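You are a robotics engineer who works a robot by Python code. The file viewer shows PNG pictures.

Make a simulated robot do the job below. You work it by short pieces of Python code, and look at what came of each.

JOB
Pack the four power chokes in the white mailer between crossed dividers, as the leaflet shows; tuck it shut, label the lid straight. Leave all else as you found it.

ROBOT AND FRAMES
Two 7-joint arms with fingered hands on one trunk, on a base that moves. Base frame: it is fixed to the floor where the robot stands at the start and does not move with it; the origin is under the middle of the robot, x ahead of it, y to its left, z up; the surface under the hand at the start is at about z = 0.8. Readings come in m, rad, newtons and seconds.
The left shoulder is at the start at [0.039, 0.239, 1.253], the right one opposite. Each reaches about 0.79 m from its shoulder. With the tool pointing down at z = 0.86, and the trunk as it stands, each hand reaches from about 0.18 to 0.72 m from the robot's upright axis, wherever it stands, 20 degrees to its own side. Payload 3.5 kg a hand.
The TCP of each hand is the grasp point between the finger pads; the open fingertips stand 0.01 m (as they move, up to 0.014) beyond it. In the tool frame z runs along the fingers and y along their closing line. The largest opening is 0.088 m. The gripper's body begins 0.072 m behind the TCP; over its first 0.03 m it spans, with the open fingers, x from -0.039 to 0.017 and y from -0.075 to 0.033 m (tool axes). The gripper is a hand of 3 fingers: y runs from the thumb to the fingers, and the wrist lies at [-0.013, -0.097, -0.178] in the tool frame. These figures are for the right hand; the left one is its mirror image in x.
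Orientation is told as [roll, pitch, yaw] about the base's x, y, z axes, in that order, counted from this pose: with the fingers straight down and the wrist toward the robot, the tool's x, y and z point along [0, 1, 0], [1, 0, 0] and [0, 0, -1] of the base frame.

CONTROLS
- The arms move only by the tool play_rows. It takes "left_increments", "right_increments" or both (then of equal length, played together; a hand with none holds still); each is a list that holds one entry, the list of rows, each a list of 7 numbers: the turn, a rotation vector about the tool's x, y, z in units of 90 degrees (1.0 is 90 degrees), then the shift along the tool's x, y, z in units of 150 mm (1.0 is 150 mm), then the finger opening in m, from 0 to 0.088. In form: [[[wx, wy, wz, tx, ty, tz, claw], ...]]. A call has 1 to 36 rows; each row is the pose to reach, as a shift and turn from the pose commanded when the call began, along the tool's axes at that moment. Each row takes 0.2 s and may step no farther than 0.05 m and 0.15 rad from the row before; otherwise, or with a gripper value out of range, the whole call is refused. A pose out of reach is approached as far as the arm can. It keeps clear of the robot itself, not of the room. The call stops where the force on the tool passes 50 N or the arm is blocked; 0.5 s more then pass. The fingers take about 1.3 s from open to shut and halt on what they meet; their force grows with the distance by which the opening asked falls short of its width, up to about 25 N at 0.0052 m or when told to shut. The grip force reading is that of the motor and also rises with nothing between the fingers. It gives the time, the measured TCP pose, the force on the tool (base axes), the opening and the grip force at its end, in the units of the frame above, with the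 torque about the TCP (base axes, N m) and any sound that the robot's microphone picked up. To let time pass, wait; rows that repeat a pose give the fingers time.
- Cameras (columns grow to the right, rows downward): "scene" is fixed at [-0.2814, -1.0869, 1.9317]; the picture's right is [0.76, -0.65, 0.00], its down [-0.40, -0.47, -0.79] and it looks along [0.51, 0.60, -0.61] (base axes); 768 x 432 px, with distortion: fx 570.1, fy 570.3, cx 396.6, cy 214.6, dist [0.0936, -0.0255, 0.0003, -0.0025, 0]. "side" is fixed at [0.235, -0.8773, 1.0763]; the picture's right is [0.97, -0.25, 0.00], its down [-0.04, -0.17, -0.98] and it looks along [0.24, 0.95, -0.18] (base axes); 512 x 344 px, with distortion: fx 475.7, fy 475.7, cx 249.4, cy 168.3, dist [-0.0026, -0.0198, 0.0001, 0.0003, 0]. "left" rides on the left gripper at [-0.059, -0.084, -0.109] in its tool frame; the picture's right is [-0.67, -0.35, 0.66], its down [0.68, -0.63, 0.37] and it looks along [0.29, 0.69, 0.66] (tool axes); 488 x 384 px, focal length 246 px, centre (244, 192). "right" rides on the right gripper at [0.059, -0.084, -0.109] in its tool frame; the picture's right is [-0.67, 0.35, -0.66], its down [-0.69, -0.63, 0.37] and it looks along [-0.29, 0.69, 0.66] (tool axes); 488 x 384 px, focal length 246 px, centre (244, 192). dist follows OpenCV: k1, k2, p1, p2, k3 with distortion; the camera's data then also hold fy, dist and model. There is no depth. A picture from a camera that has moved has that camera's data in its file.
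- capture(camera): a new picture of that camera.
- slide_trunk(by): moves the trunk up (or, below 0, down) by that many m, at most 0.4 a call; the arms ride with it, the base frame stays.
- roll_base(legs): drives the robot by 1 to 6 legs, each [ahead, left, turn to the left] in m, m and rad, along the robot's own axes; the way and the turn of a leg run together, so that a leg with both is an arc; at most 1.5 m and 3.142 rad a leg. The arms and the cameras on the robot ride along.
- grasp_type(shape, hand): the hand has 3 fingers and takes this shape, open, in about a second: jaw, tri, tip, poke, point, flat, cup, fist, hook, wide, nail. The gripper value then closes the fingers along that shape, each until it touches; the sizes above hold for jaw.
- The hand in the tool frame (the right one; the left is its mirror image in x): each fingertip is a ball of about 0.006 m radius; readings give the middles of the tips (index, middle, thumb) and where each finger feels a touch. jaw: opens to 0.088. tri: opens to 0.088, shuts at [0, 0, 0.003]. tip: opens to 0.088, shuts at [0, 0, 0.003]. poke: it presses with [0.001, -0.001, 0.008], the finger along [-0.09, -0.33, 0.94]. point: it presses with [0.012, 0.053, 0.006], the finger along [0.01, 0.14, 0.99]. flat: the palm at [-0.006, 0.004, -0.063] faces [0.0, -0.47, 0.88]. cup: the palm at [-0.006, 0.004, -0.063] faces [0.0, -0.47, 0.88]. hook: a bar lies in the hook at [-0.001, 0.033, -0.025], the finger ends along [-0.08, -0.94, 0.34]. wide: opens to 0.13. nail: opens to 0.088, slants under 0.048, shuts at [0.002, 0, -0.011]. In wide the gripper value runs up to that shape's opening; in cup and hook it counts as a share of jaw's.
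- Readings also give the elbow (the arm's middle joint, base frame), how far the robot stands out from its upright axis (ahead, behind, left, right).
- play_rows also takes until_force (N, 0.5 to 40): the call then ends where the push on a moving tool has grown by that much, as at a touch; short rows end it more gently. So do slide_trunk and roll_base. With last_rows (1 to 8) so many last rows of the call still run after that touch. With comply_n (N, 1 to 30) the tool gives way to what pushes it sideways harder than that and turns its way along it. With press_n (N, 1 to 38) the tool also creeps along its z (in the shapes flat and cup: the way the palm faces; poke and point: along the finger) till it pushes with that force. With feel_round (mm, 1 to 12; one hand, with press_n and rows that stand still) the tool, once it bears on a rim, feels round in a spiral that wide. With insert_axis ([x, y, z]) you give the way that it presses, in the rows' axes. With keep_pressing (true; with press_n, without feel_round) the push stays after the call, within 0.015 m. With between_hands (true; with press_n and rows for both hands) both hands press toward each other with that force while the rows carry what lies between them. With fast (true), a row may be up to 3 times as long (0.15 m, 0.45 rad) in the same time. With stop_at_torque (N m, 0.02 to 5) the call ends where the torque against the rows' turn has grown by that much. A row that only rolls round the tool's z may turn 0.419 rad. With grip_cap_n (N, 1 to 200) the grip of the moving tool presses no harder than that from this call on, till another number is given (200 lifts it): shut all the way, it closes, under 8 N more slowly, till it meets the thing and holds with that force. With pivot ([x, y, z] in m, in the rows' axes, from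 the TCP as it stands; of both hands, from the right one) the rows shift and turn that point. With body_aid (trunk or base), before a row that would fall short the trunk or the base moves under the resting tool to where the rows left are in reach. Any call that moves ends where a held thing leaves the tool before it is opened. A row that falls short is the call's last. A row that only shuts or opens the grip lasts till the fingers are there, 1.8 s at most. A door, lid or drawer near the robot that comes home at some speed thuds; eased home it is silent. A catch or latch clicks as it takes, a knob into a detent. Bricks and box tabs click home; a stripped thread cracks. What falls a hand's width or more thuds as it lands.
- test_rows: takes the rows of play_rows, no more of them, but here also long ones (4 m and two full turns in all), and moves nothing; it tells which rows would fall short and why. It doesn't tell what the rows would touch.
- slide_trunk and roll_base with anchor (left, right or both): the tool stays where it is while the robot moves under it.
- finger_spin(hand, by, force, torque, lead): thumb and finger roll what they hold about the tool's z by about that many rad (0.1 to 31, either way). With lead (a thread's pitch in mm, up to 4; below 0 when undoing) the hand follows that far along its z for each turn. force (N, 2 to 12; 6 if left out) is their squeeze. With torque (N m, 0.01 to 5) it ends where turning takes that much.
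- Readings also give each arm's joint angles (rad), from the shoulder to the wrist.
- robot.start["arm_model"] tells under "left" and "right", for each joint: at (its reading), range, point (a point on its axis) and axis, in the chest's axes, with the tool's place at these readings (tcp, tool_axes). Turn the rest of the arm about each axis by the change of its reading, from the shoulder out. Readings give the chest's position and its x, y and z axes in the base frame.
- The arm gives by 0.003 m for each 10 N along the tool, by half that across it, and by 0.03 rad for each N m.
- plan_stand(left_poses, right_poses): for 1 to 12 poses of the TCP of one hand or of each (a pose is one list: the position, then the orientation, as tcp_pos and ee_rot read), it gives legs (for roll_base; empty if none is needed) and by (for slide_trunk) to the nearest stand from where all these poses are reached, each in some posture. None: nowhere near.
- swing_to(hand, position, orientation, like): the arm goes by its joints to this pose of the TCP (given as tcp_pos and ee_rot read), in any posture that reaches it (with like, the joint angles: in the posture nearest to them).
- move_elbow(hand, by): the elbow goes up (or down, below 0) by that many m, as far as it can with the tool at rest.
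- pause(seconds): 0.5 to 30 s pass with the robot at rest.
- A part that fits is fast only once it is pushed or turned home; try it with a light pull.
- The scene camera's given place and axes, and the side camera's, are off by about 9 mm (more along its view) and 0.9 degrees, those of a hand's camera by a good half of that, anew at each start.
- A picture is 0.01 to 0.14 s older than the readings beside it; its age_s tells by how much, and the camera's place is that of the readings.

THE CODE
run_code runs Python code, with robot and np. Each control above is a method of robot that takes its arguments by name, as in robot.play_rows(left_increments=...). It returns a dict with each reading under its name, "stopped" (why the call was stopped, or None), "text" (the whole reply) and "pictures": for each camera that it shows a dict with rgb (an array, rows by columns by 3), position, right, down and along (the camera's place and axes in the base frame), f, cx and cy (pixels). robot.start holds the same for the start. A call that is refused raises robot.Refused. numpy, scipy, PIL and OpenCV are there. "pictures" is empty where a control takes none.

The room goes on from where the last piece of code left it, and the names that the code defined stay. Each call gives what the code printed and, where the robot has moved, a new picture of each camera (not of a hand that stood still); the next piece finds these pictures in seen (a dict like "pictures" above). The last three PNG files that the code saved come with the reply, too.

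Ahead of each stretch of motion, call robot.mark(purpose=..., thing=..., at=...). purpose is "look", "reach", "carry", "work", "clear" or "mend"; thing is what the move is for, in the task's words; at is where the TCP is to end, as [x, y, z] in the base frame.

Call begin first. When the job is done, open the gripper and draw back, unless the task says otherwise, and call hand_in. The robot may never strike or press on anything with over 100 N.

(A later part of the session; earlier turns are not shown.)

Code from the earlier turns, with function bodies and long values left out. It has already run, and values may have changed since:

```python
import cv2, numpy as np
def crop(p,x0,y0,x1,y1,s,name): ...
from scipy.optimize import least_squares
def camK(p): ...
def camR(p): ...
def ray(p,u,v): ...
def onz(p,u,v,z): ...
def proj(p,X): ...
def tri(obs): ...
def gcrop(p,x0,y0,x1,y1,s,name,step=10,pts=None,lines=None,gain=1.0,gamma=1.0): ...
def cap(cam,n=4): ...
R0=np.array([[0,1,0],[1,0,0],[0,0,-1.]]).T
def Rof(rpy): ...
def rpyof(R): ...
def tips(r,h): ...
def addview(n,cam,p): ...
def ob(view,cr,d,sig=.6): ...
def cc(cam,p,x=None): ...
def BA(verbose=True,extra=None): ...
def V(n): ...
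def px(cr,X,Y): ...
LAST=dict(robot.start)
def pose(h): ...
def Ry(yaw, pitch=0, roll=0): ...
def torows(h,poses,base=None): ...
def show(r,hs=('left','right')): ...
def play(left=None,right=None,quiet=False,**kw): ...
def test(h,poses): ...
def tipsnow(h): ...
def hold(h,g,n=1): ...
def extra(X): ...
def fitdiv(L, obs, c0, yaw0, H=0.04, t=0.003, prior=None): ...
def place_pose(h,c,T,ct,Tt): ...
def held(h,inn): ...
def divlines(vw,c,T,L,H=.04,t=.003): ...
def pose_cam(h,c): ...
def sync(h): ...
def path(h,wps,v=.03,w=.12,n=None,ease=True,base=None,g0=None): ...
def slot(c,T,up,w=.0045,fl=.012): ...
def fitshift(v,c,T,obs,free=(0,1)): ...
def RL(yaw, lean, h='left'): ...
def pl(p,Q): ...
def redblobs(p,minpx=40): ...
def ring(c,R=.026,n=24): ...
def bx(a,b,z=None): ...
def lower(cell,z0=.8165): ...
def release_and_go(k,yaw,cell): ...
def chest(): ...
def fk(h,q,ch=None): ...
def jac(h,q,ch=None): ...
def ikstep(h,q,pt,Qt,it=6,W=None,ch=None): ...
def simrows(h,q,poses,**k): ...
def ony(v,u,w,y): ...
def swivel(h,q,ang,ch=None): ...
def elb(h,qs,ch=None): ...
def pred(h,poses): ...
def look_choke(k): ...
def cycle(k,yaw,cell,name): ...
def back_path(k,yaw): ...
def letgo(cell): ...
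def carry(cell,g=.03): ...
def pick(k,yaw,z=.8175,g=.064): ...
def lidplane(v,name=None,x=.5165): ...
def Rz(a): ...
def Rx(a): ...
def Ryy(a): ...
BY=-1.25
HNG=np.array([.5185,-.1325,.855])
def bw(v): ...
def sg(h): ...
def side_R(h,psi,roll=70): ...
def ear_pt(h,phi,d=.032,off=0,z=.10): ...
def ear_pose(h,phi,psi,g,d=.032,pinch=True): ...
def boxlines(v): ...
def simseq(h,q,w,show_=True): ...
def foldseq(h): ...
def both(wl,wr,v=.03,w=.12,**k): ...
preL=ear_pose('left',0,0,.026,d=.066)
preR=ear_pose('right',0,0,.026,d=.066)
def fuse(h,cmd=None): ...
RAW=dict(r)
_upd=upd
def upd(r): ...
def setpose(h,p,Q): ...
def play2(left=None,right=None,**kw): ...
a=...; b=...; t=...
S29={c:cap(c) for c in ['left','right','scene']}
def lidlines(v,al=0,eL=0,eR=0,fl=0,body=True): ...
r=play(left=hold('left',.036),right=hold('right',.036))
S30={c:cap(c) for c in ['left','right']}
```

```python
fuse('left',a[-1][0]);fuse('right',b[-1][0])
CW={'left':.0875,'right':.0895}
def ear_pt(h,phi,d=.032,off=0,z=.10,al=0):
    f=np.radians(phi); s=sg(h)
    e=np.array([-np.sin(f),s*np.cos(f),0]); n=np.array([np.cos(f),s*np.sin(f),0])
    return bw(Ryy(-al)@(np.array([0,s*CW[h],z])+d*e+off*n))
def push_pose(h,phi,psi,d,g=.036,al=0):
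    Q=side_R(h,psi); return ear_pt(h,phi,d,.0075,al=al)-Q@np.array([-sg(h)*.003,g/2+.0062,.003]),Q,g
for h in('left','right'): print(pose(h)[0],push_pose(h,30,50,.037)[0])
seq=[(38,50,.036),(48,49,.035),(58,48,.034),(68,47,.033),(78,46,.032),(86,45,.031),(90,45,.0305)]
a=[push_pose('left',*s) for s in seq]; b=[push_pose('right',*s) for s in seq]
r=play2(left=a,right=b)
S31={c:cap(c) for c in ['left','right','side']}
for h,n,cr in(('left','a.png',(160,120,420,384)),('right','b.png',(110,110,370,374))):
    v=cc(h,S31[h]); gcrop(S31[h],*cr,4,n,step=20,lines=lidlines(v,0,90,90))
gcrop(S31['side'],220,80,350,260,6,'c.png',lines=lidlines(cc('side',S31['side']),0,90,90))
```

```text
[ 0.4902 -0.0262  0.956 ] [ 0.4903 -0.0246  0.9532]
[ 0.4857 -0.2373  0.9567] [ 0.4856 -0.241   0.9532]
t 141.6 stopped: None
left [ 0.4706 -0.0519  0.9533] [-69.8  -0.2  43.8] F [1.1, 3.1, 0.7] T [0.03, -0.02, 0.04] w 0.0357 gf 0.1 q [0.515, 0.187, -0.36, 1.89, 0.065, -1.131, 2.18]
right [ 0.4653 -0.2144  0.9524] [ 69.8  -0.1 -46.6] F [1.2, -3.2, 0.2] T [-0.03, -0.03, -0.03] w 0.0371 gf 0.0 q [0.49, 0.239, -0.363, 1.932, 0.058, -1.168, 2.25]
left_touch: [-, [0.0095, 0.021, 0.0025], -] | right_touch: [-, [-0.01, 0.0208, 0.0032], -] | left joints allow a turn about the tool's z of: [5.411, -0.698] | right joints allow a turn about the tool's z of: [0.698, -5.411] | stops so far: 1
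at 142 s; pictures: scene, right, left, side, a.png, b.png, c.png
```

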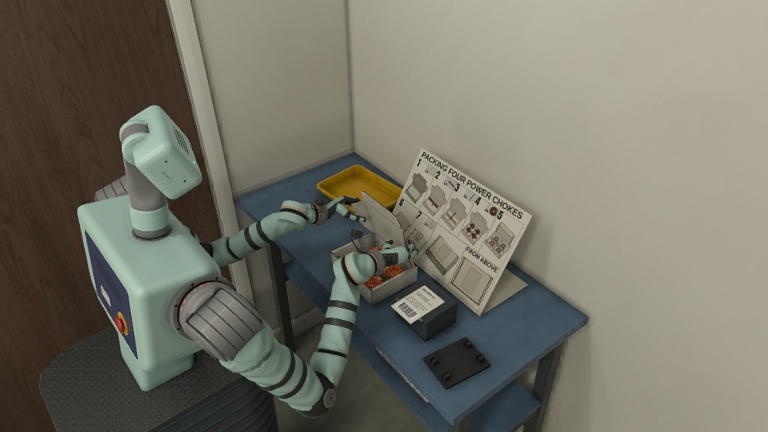

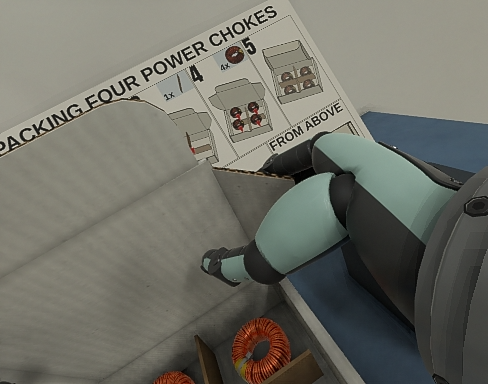

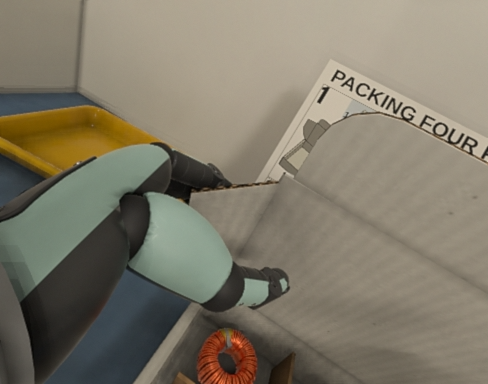

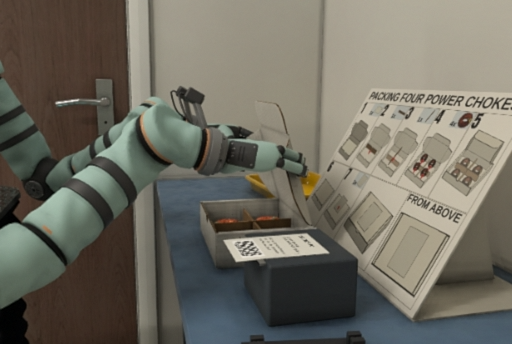

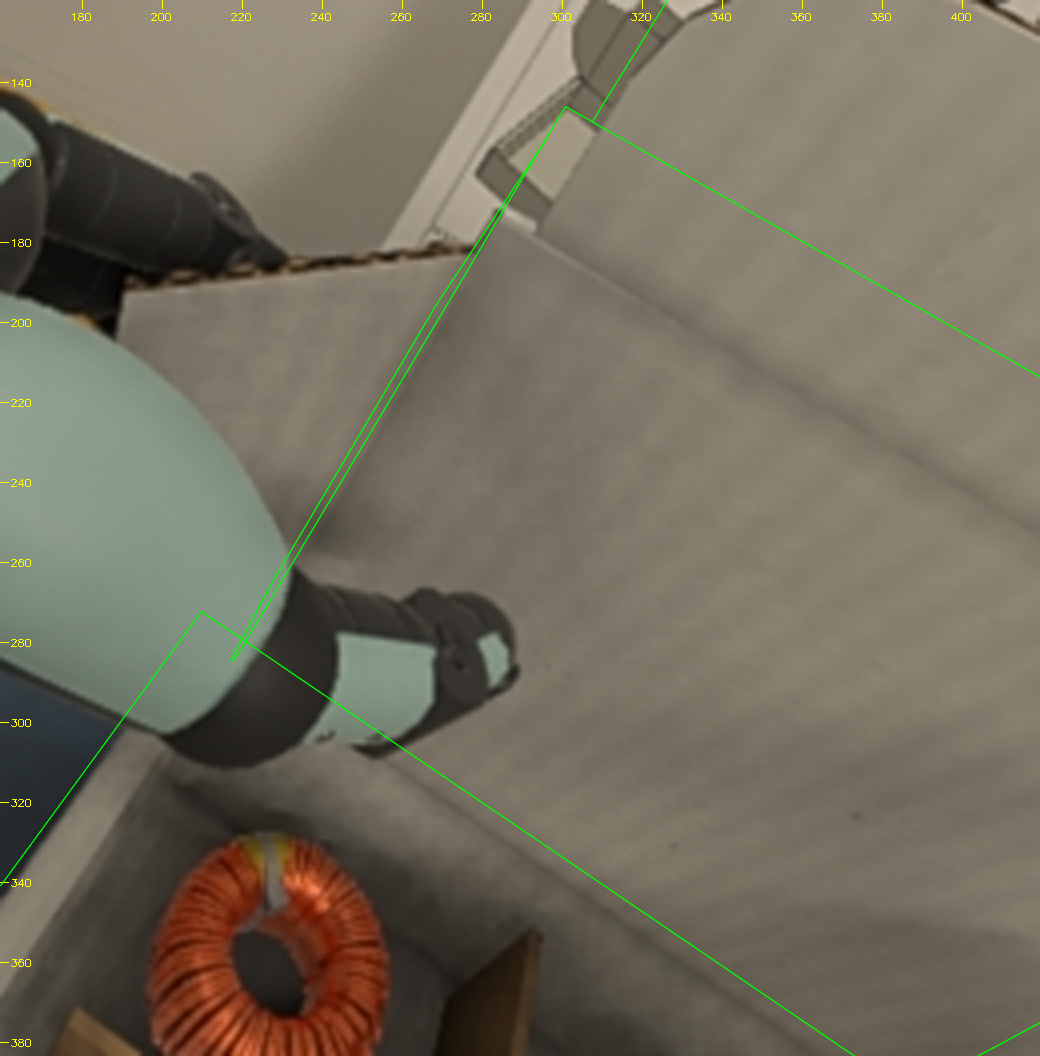

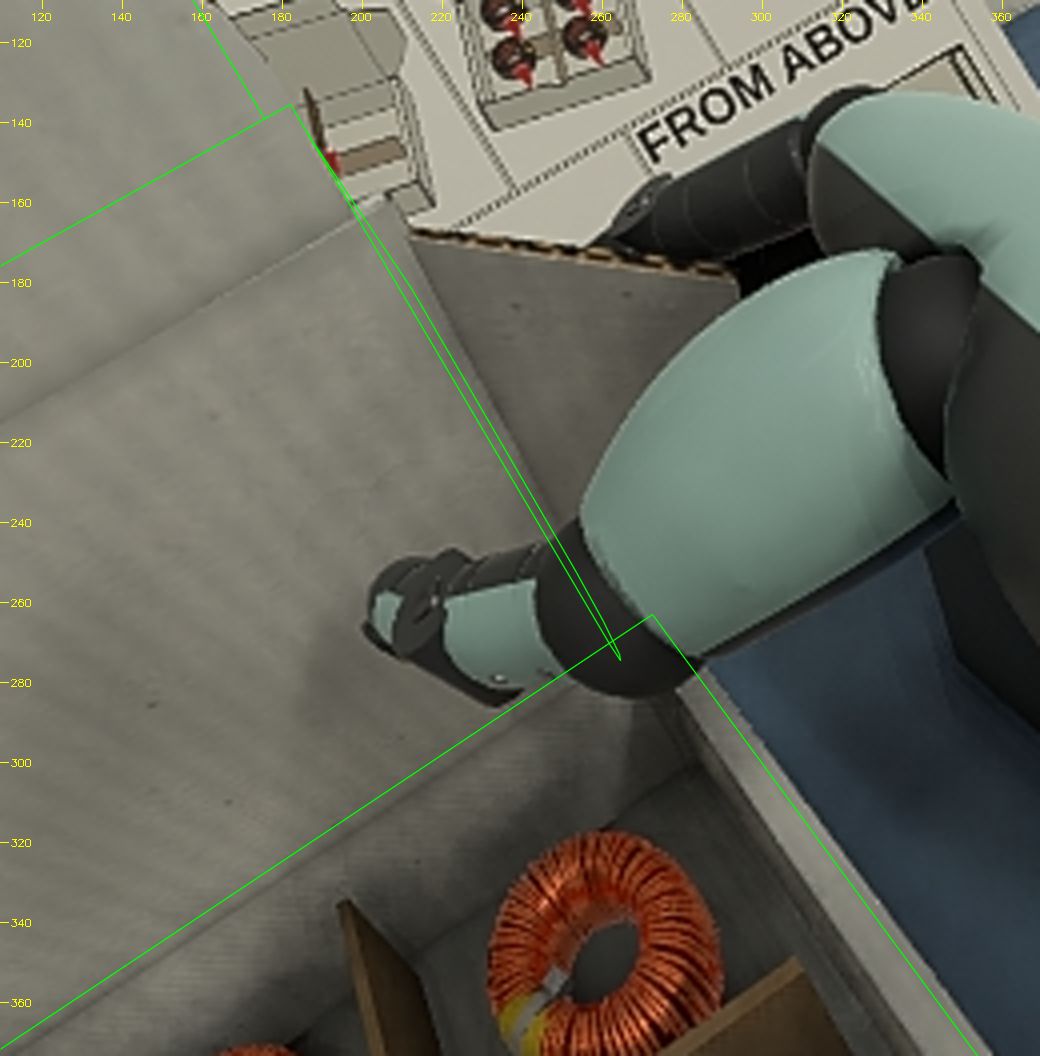

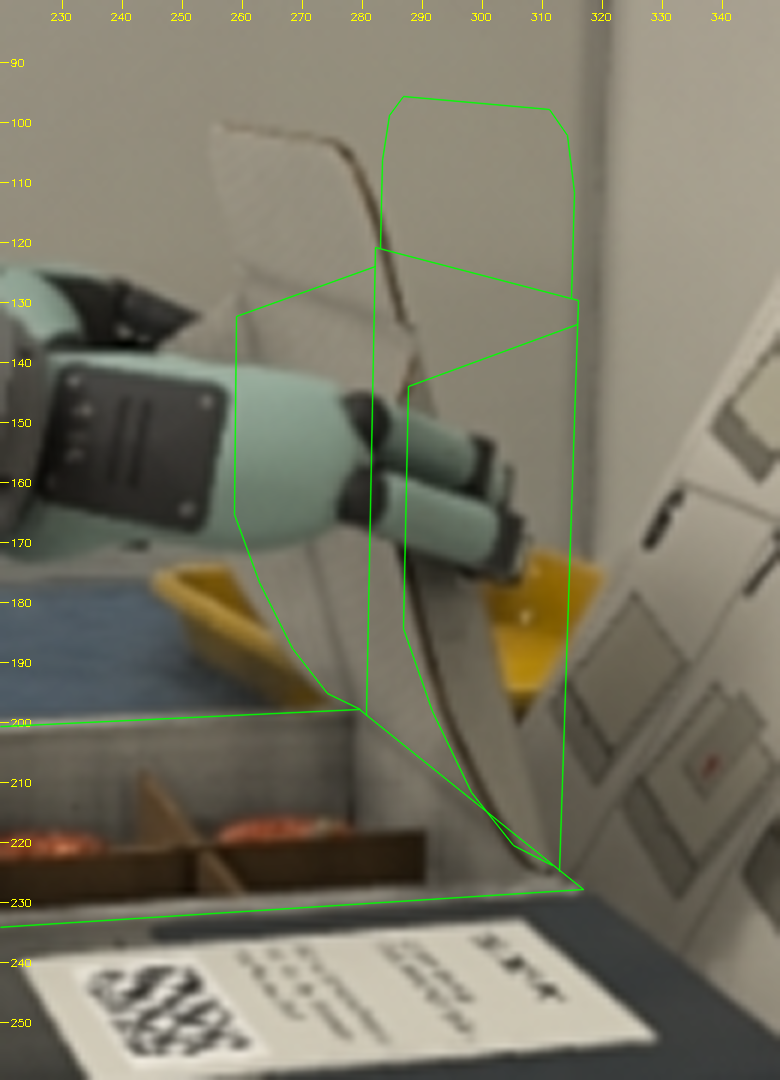

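```python
r=upd(robot.pause(seconds=1.5)); print(r.get('left_mean force'),r.get('right_mean force'),r.get('left_touch'),r.get('right_touch'))
def lidpt(name,al,eL,eR,fl):
    Rl=Ryy(-al)
    k,s=name[:-1],(1 if name[-1]=='L' else -1); cw=CW['left' if s>0 else 'right']
    if k=='corner': return bw(Rl@[-.001,s*cw,.15])
    if k in('eartip','earlow'):
        f=np.radians(eL if s>0 else eR); d=.0435; return bw(Rl@[-d*np.sin(f),s*(cw+d*np.cos(f)),.1285 if k=='eartip' else .067])
    if k=='earroot': return bw(Rl@[0,s*cw,.1435])
    if k=='flaptop': f=np.radians(fl); d=.047; return bw(Rl@[-d*np.sin(f),s*.062,.15+d*np.cos(f)])
def fitlid(obs,x0):
    def f(x): return np.concatenate([proj(v,lidpt(n,*x))[0]-uv for v,n,uv in obs]+[(np.array(x)-x0)*1e-3])
    s=least_squares(f,np.array(x0,float)); print('lid,earL,earR,flap',s.x.round(1),'res',s.fun[:-4].round(1)); return s.x
vl,vr,vs=[cc(c,S31[c]) for c in('left','right','side')]
x=fitlid([(vl,'eartipL',px((160,120,4),123,288)),(vl,'earrootL',px((160,120,4),474,248)),(vr,'eartipR',px((110,110,4),738,275)),(vr,'earrootR',px((110,110,4),410,231)),(vs,'cornerR',px((220,80,6),413,330)),(vs,'flaptopR',px((220,80,6),335,142)),(vs,'flaptopL',px((220,80,6),228,125))],[15,45,45,0])
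def tolid(P,al): return (np.atleast_2d(P)-HNG)@Rz(BY)@Ryy(-al)
for h in('left','right'):
    fuse(h,(a if h=='left' else b)[-1][0]); print(h,tolid(tips(LAST,h),x[0]))
gcrop(S31['right'],110,110,370,374,4,'b.png',step=20,lines=lidlines(vr,*x))
```

```text
[1.66, 2.91, 0.04] [1.14, -3.06, 0.34] [None, [0.0099, 0.0197, 0.0028], None] [None, [-0.011, 0.0196, 0.0029], None]
lid,earL,earR,flap [17.5 33.7 36.2 -4.2] res [-0.3 -0.  -3.   1.5 -2.8 -0.  -3.1  0.1 -1.1  0.5  0.9 -0.  -1.  -0.2]
left [[ 0.0031  0.0943  0.1071]
 [-0.0043  0.097   0.0955]
 [-0.0337  0.0612  0.1127]]
right [[ 0.0021 -0.0967  0.1048]
 [-0.0057 -0.1     0.0935]
 [-0.0336 -0.064   0.1119]]
at 143 s; pictures: scene, side, b.png
```

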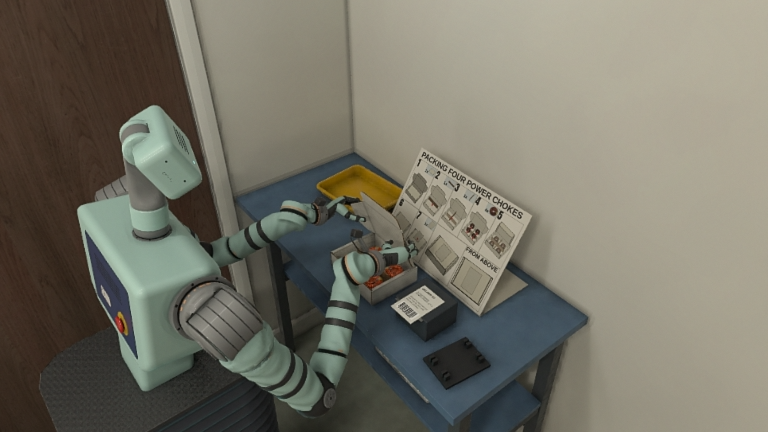

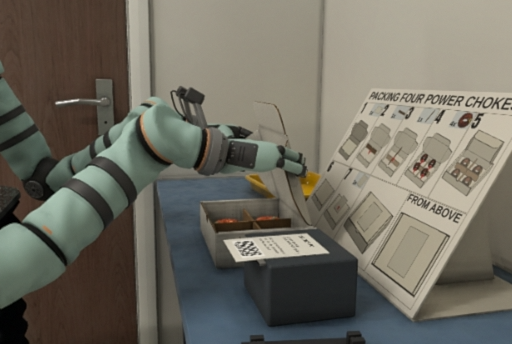

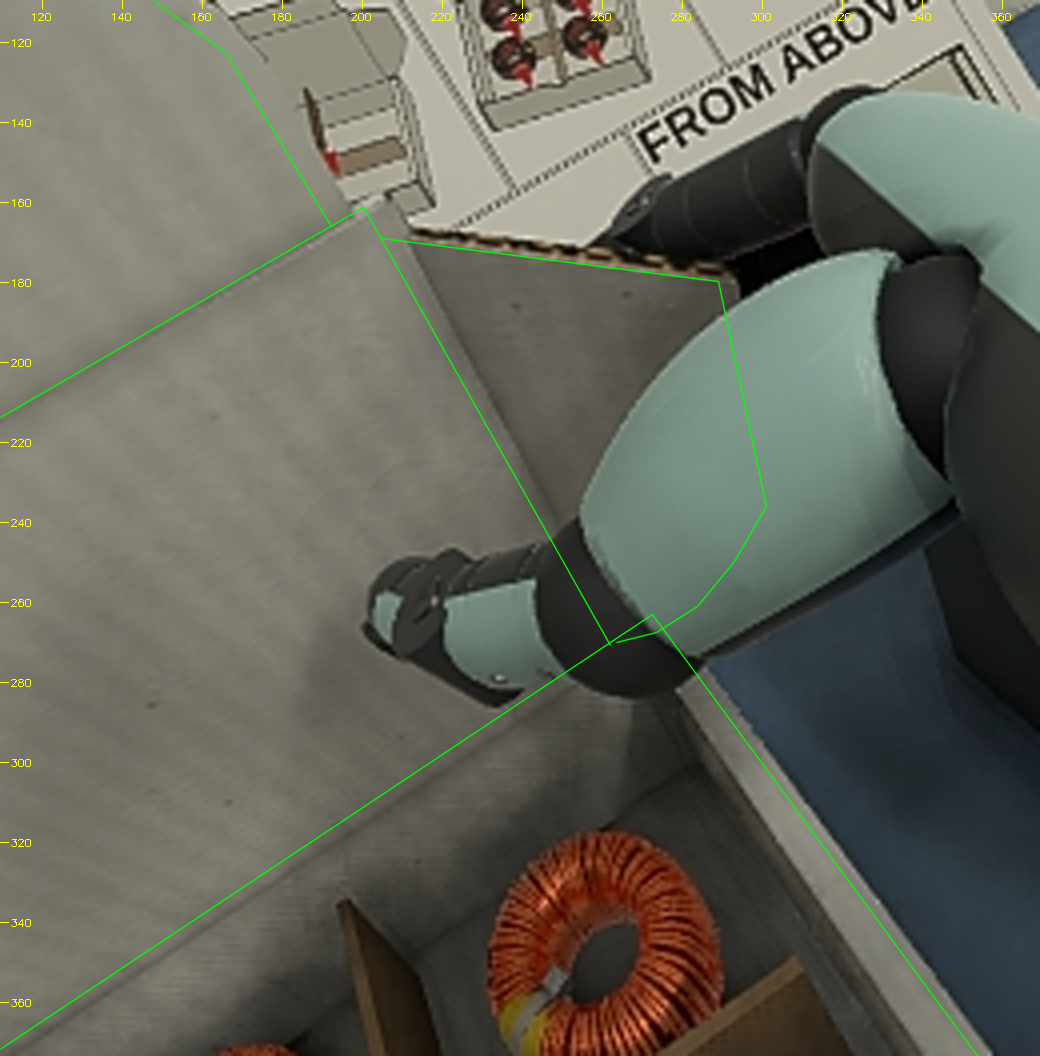

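```python
def push_pose(h,phi,al,d,psi=45,g=.036,off=.007):
    Q=side_R(h,psi,78); s=sg(h); f=np.radians(phi)
    n=Rz(BY)@Ryy(-al)@np.array([np.cos(f),s*np.sin(f),0])
    tp=[Q@np.array([-s*.005,g/2+.0062,.003]),Q@np.array([s*.009,g/2+.0065,.003])]
    lead=min(t@n for t in tp); mid=(tp[0]+tp[1])/2
    return ear_pt(h,phi,d,off+(mid@n-lead),al=al)-mid,Q,g
robot.mark(purpose="mend",thing="ears of the mailer's lid",at=list(map(float,push_pose('right',29,0,.036,off=.010)[0])))
back=[(32,9,.016,45,.036,.008),(29,1,.024,45,.036,.010),(29,0,.036,45,.036,.010)]
a,b=both([push_pose('left',*s) for s in back],[push_pose('right',*s) for s in back],v=.012,w=.06)
r=play2(left=a,right=b,quiet=True)
robot.mark(purpose="work",thing="ears of the mailer's lid",at=list(map(float,push_pose('right',117,-1,.027)[0])))
seq=[(29,3,.036),(30,8,.036),(32,13,.0358),(36,17,.0353),(44,17.5,.0345),(53,17,.0336),(62,14,.0327),(72,10,.0316),(82,6,.0306),(90,3,.0297)]
a=[push_pose('left',*s) for s in seq]; b=[push_pose('right',*s) for s in seq]
r=play2(left=a,right=b)
def snap(x,crops=True):
    S={c:cap(c) for c in ['left','right','side']}
    for h,n,cr in(('left','a.png',(140,80,444,384)),('right','b.png',(80,80,384,384))):
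        gcrop(S[h],*cr,4,n,step=20,lines=lidlines(cc(h,S[h]),*x))
    gcrop(S['side'],190,80,350,280,6,'c.png',lines=lidlines(cc('side',S['side']),*x)); return S
S32=snap((3,90,90,0))
```

```text
t 147.2 stopped: None
left [ 0.4661 -0.0526  0.9553] [-77.9   0.   43.9] F [-0.8, 3.9, -0.1] T [0.01, -0.01, 0.08] w 0.0355 gf 0.0 q [0.466, 0.211, -0.387, 1.881, -0.084, -0.944, 2.299]
right [ 0.46   -0.2142  0.9567] [ 77.9   0.1 -46.7] F [0.0, -4.3, -0.7] T [-0.01, 0.02, -0.09] w 0.0369 gf 0.1 q [0.426, 0.22, -0.358, 1.93, -0.091, -0.974, 2.304]
left_touch: [[-0.0053, 0.0203, 0.0057], [0.0069, 0.0216, 0.0091], -] | right_touch: [[0.0056, 0.0213, 0.0054], [-0.0071, 0.021, 0.009], -] | left joints allow a turn about the tool's z of: [0.698, -0.873] | right joints allow a turn about the tool's z of: [0.873, -0.698] | stops so far: 1
at 147 s; pictures: scene, right, left, side, a.png, b.png, c.png
```

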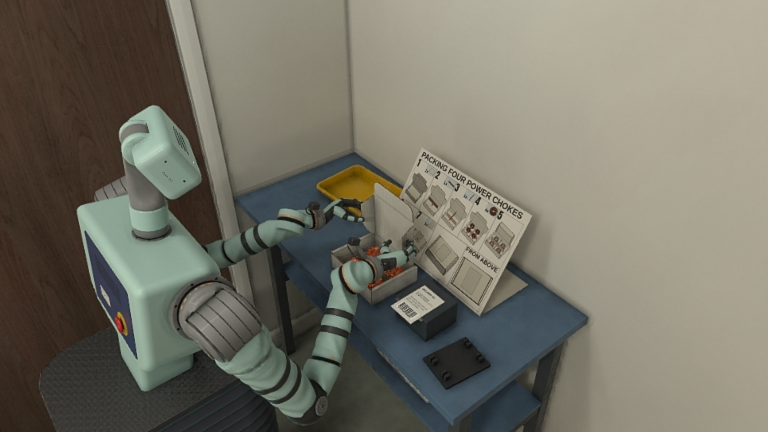

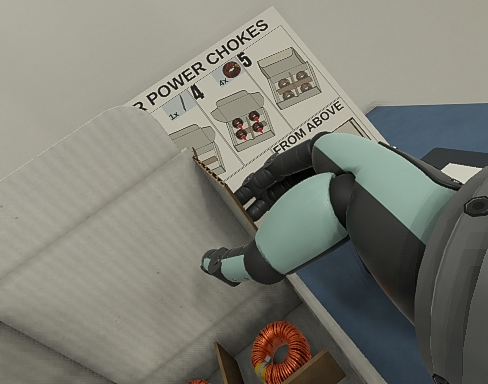

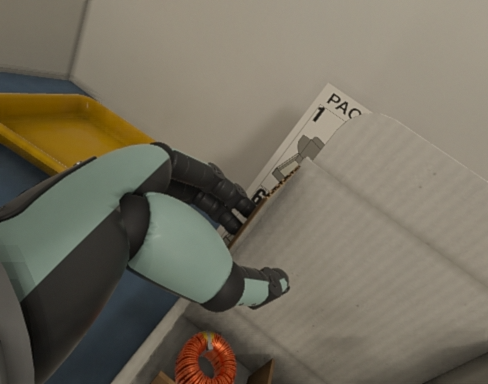

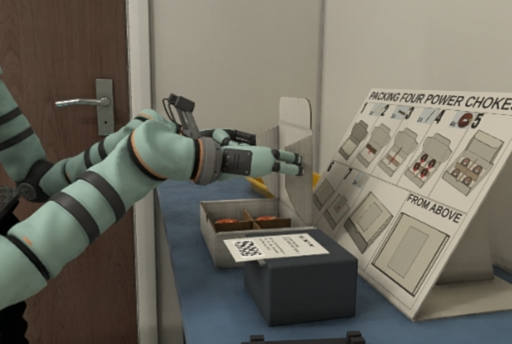

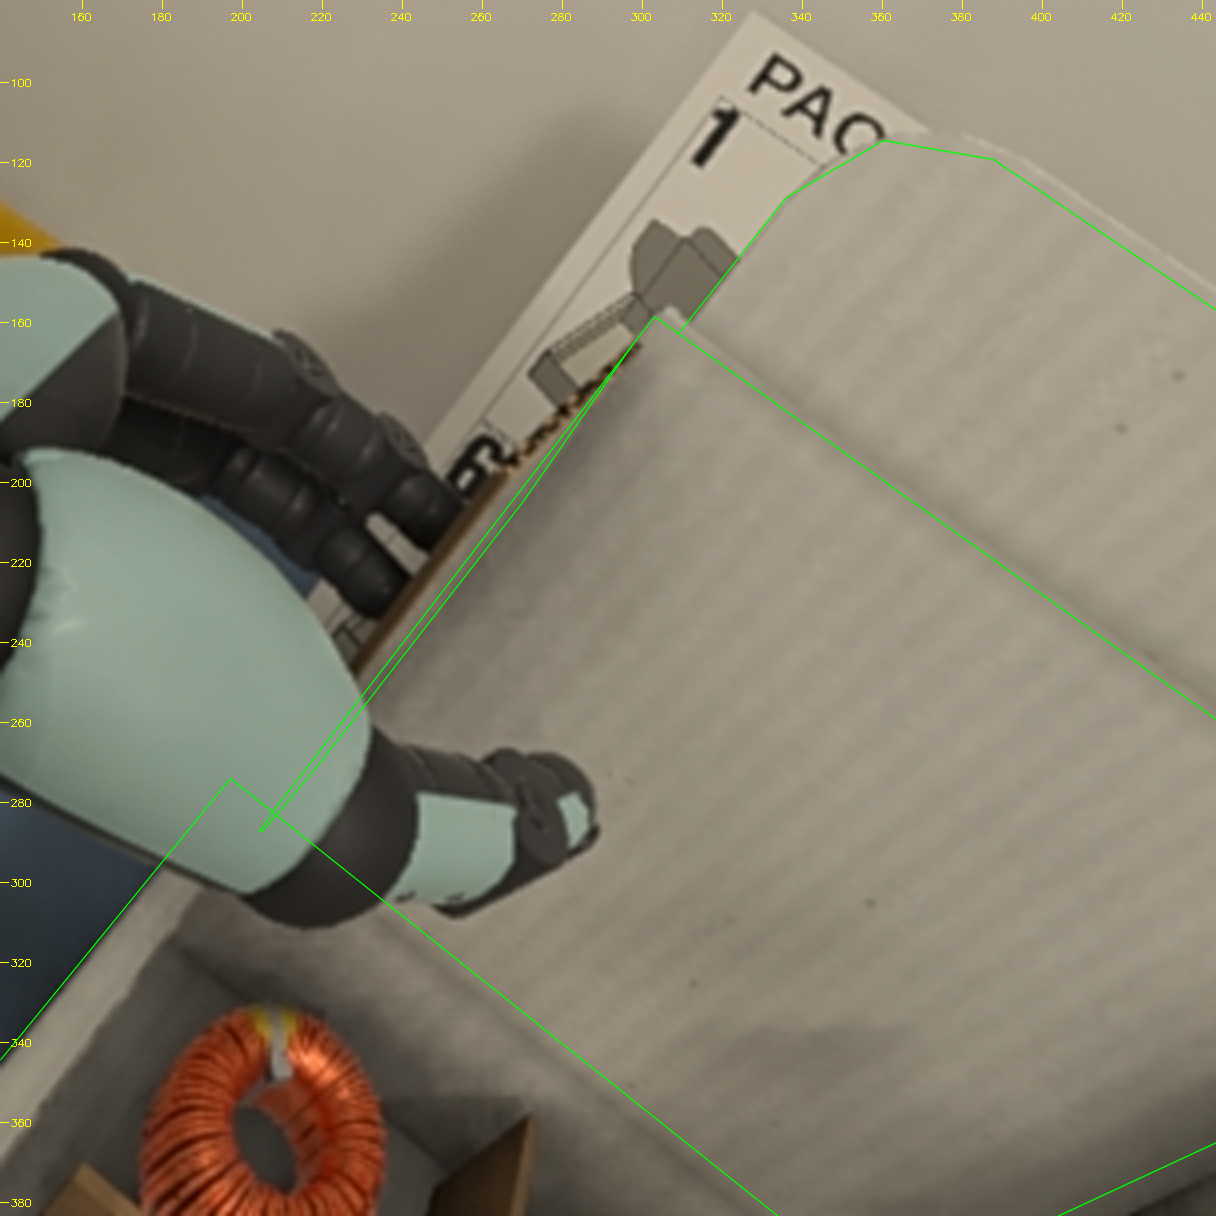

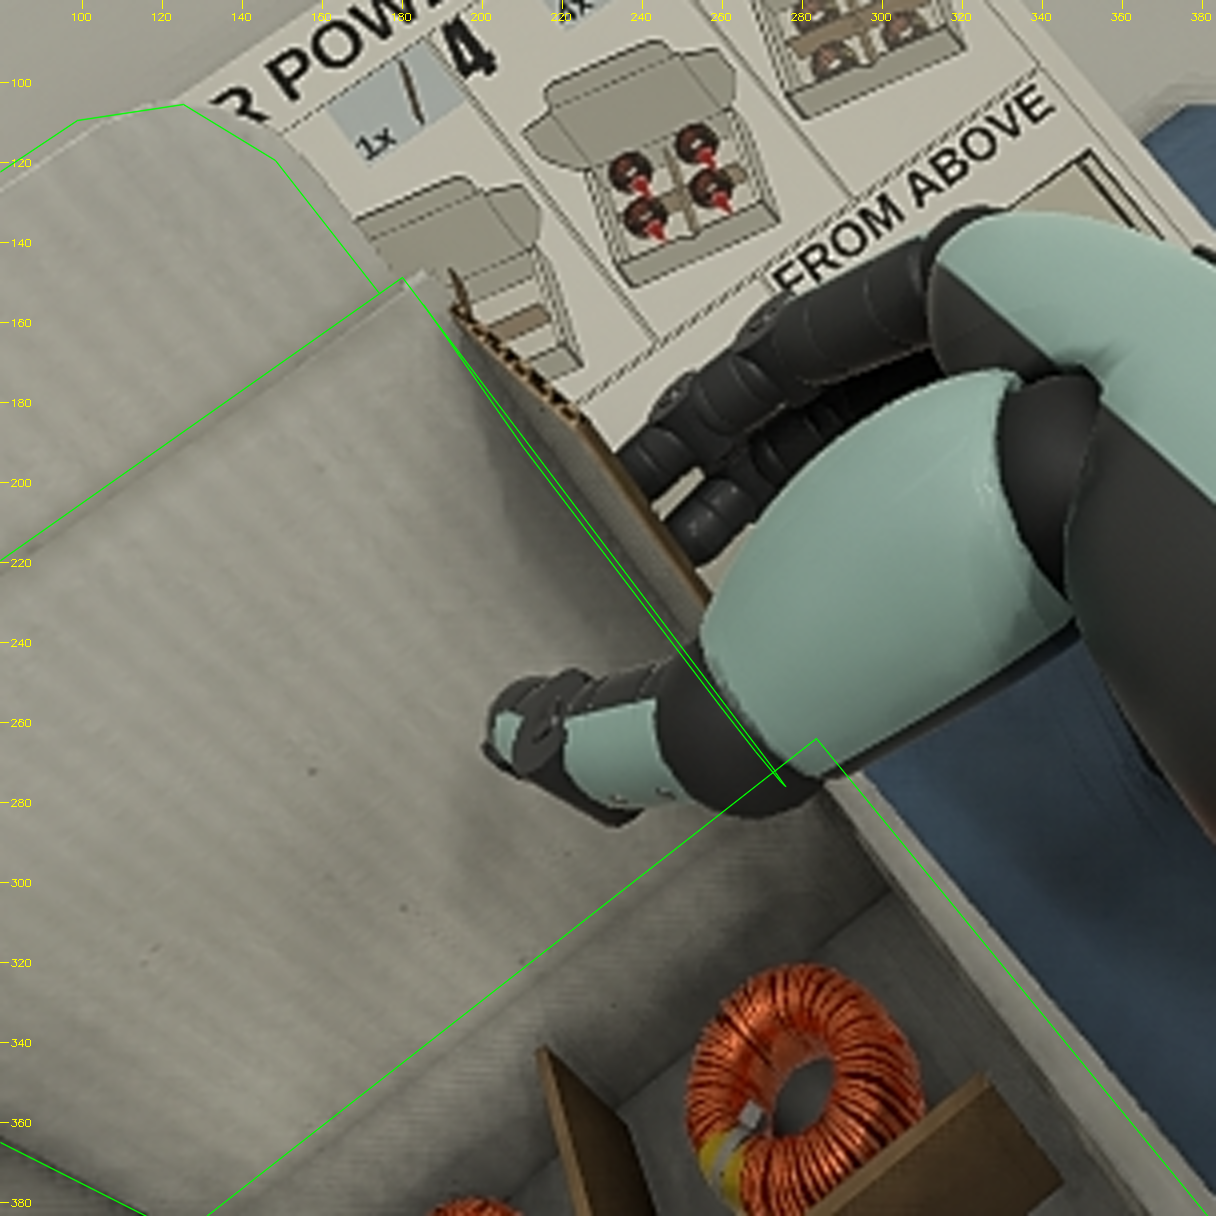

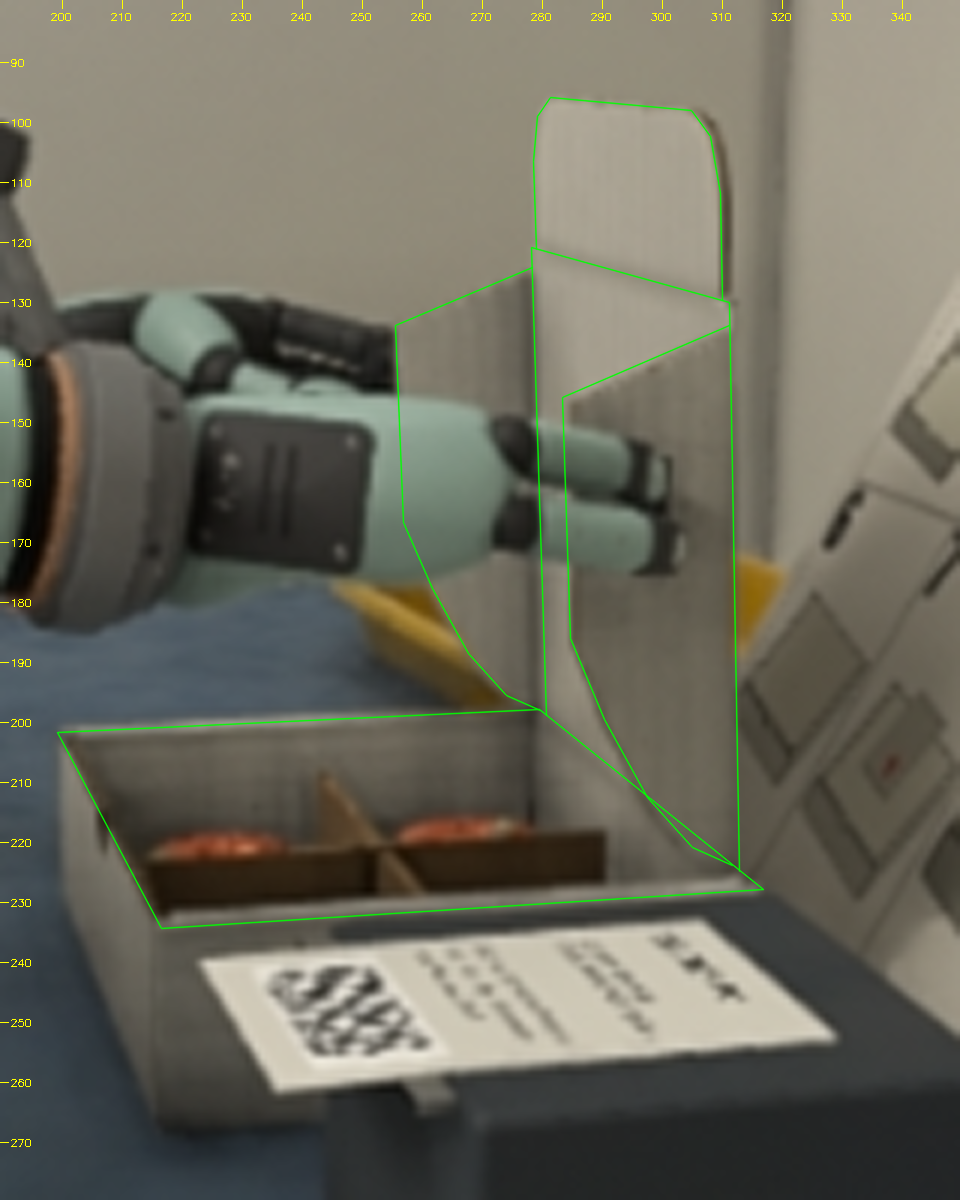

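```python
seq=[(96,2,.029),(104,1,.0282),(112,0,.0274),(118,-1,.0268),(122,-1.5,.0264)]
a=[push_pose('left',*s) for s in seq]; b=[push_pose('right',*s) for s in seq]
r=play2(left=a,right=b)
S33={c:cap(c,2) for c in ['left','right']}
gcrop(S33['right'],80,80,384,384,3,'d.png',step=20,lines=lidlines(cc('right',S33['right']),-1.5,116,116))
seq=[(114,-.5,.0272),(100,0,.0287),(85,0,.030),(70,0,.032),(62,0,.033)]
a=[push_pose('left',*s) for s in seq]; b=[push_pose('right',*s) for s in seq]
r=play2(left=a,right=b)
S34={c:cap(c) for c in ['left','right','side']}
for h,n,cr in(('left','a.png',(140,80,444,384)),('right','b.png',(80,80,384,384))):
    gcrop(S34[h],*cr,4,n,step=20,lines=lidlines(cc(h,S34[h]),0,90,90))
```

```text
t 148.8 stopped: None
left [ 0.4764 -0.0661  0.9567] [-77.9   0.1  43.8] F [-0.8, 4.4, -0.4] T [-0.05, 0.0, 0.09] w 0.0349 gf 0.1 q [0.529, 0.229, -0.44, 1.829, -0.105, -0.969, 2.388]
right [ 0.4727 -0.1977  0.9602] [ 78.3   0.1 -46. ] F [-1.0, -3.0, 0.3] T [0.0, 0.03, -0.13] w 0.0367 gf 0.0 q [0.48, 0.208, -0.379, 1.869, -0.108, -0.963, 2.335]
left_touch: [[-0.008, 0.0258, 0.01], -, -] | right_touch: [[0.008, 0.0253, 0.0096], -, -] | left joints allow a turn about the tool's z of: [0.698, -1.047] | right joints allow a turn about the tool's z of: [0.873, -0.698] | stops so far: 1
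t 150.3 stopped: None
left [ 0.4759 -0.0395  0.9576] [-77.9   0.1  43.5] F [-0.3, -0.8, 0.4] T [-0.01, 0.01, -0.01] w 0.034 gf 0.0 q [0.508, 0.309, -0.419, 1.869, -0.042, -0.948, 2.382]
right [ 0.4727 -0.2258  0.9582] [ 77.9  -0.3 -46.1] F [0.2, 0.5, 0.5] T [0.0, 0.03, -0.01] w 0.0363 gf 0.0 q [0.461, 0.284, -0.356, 1.899, -0.049, -0.949, 2.325]
left joints allow a turn about the tool's z of: [0.698, -1.222] | right joints allow a turn about the tool's z of: [1.222, -0.698] | stops so far: 1
at 151 s; pictures: scene, right, left, side, d.png, a.png, b.png
```

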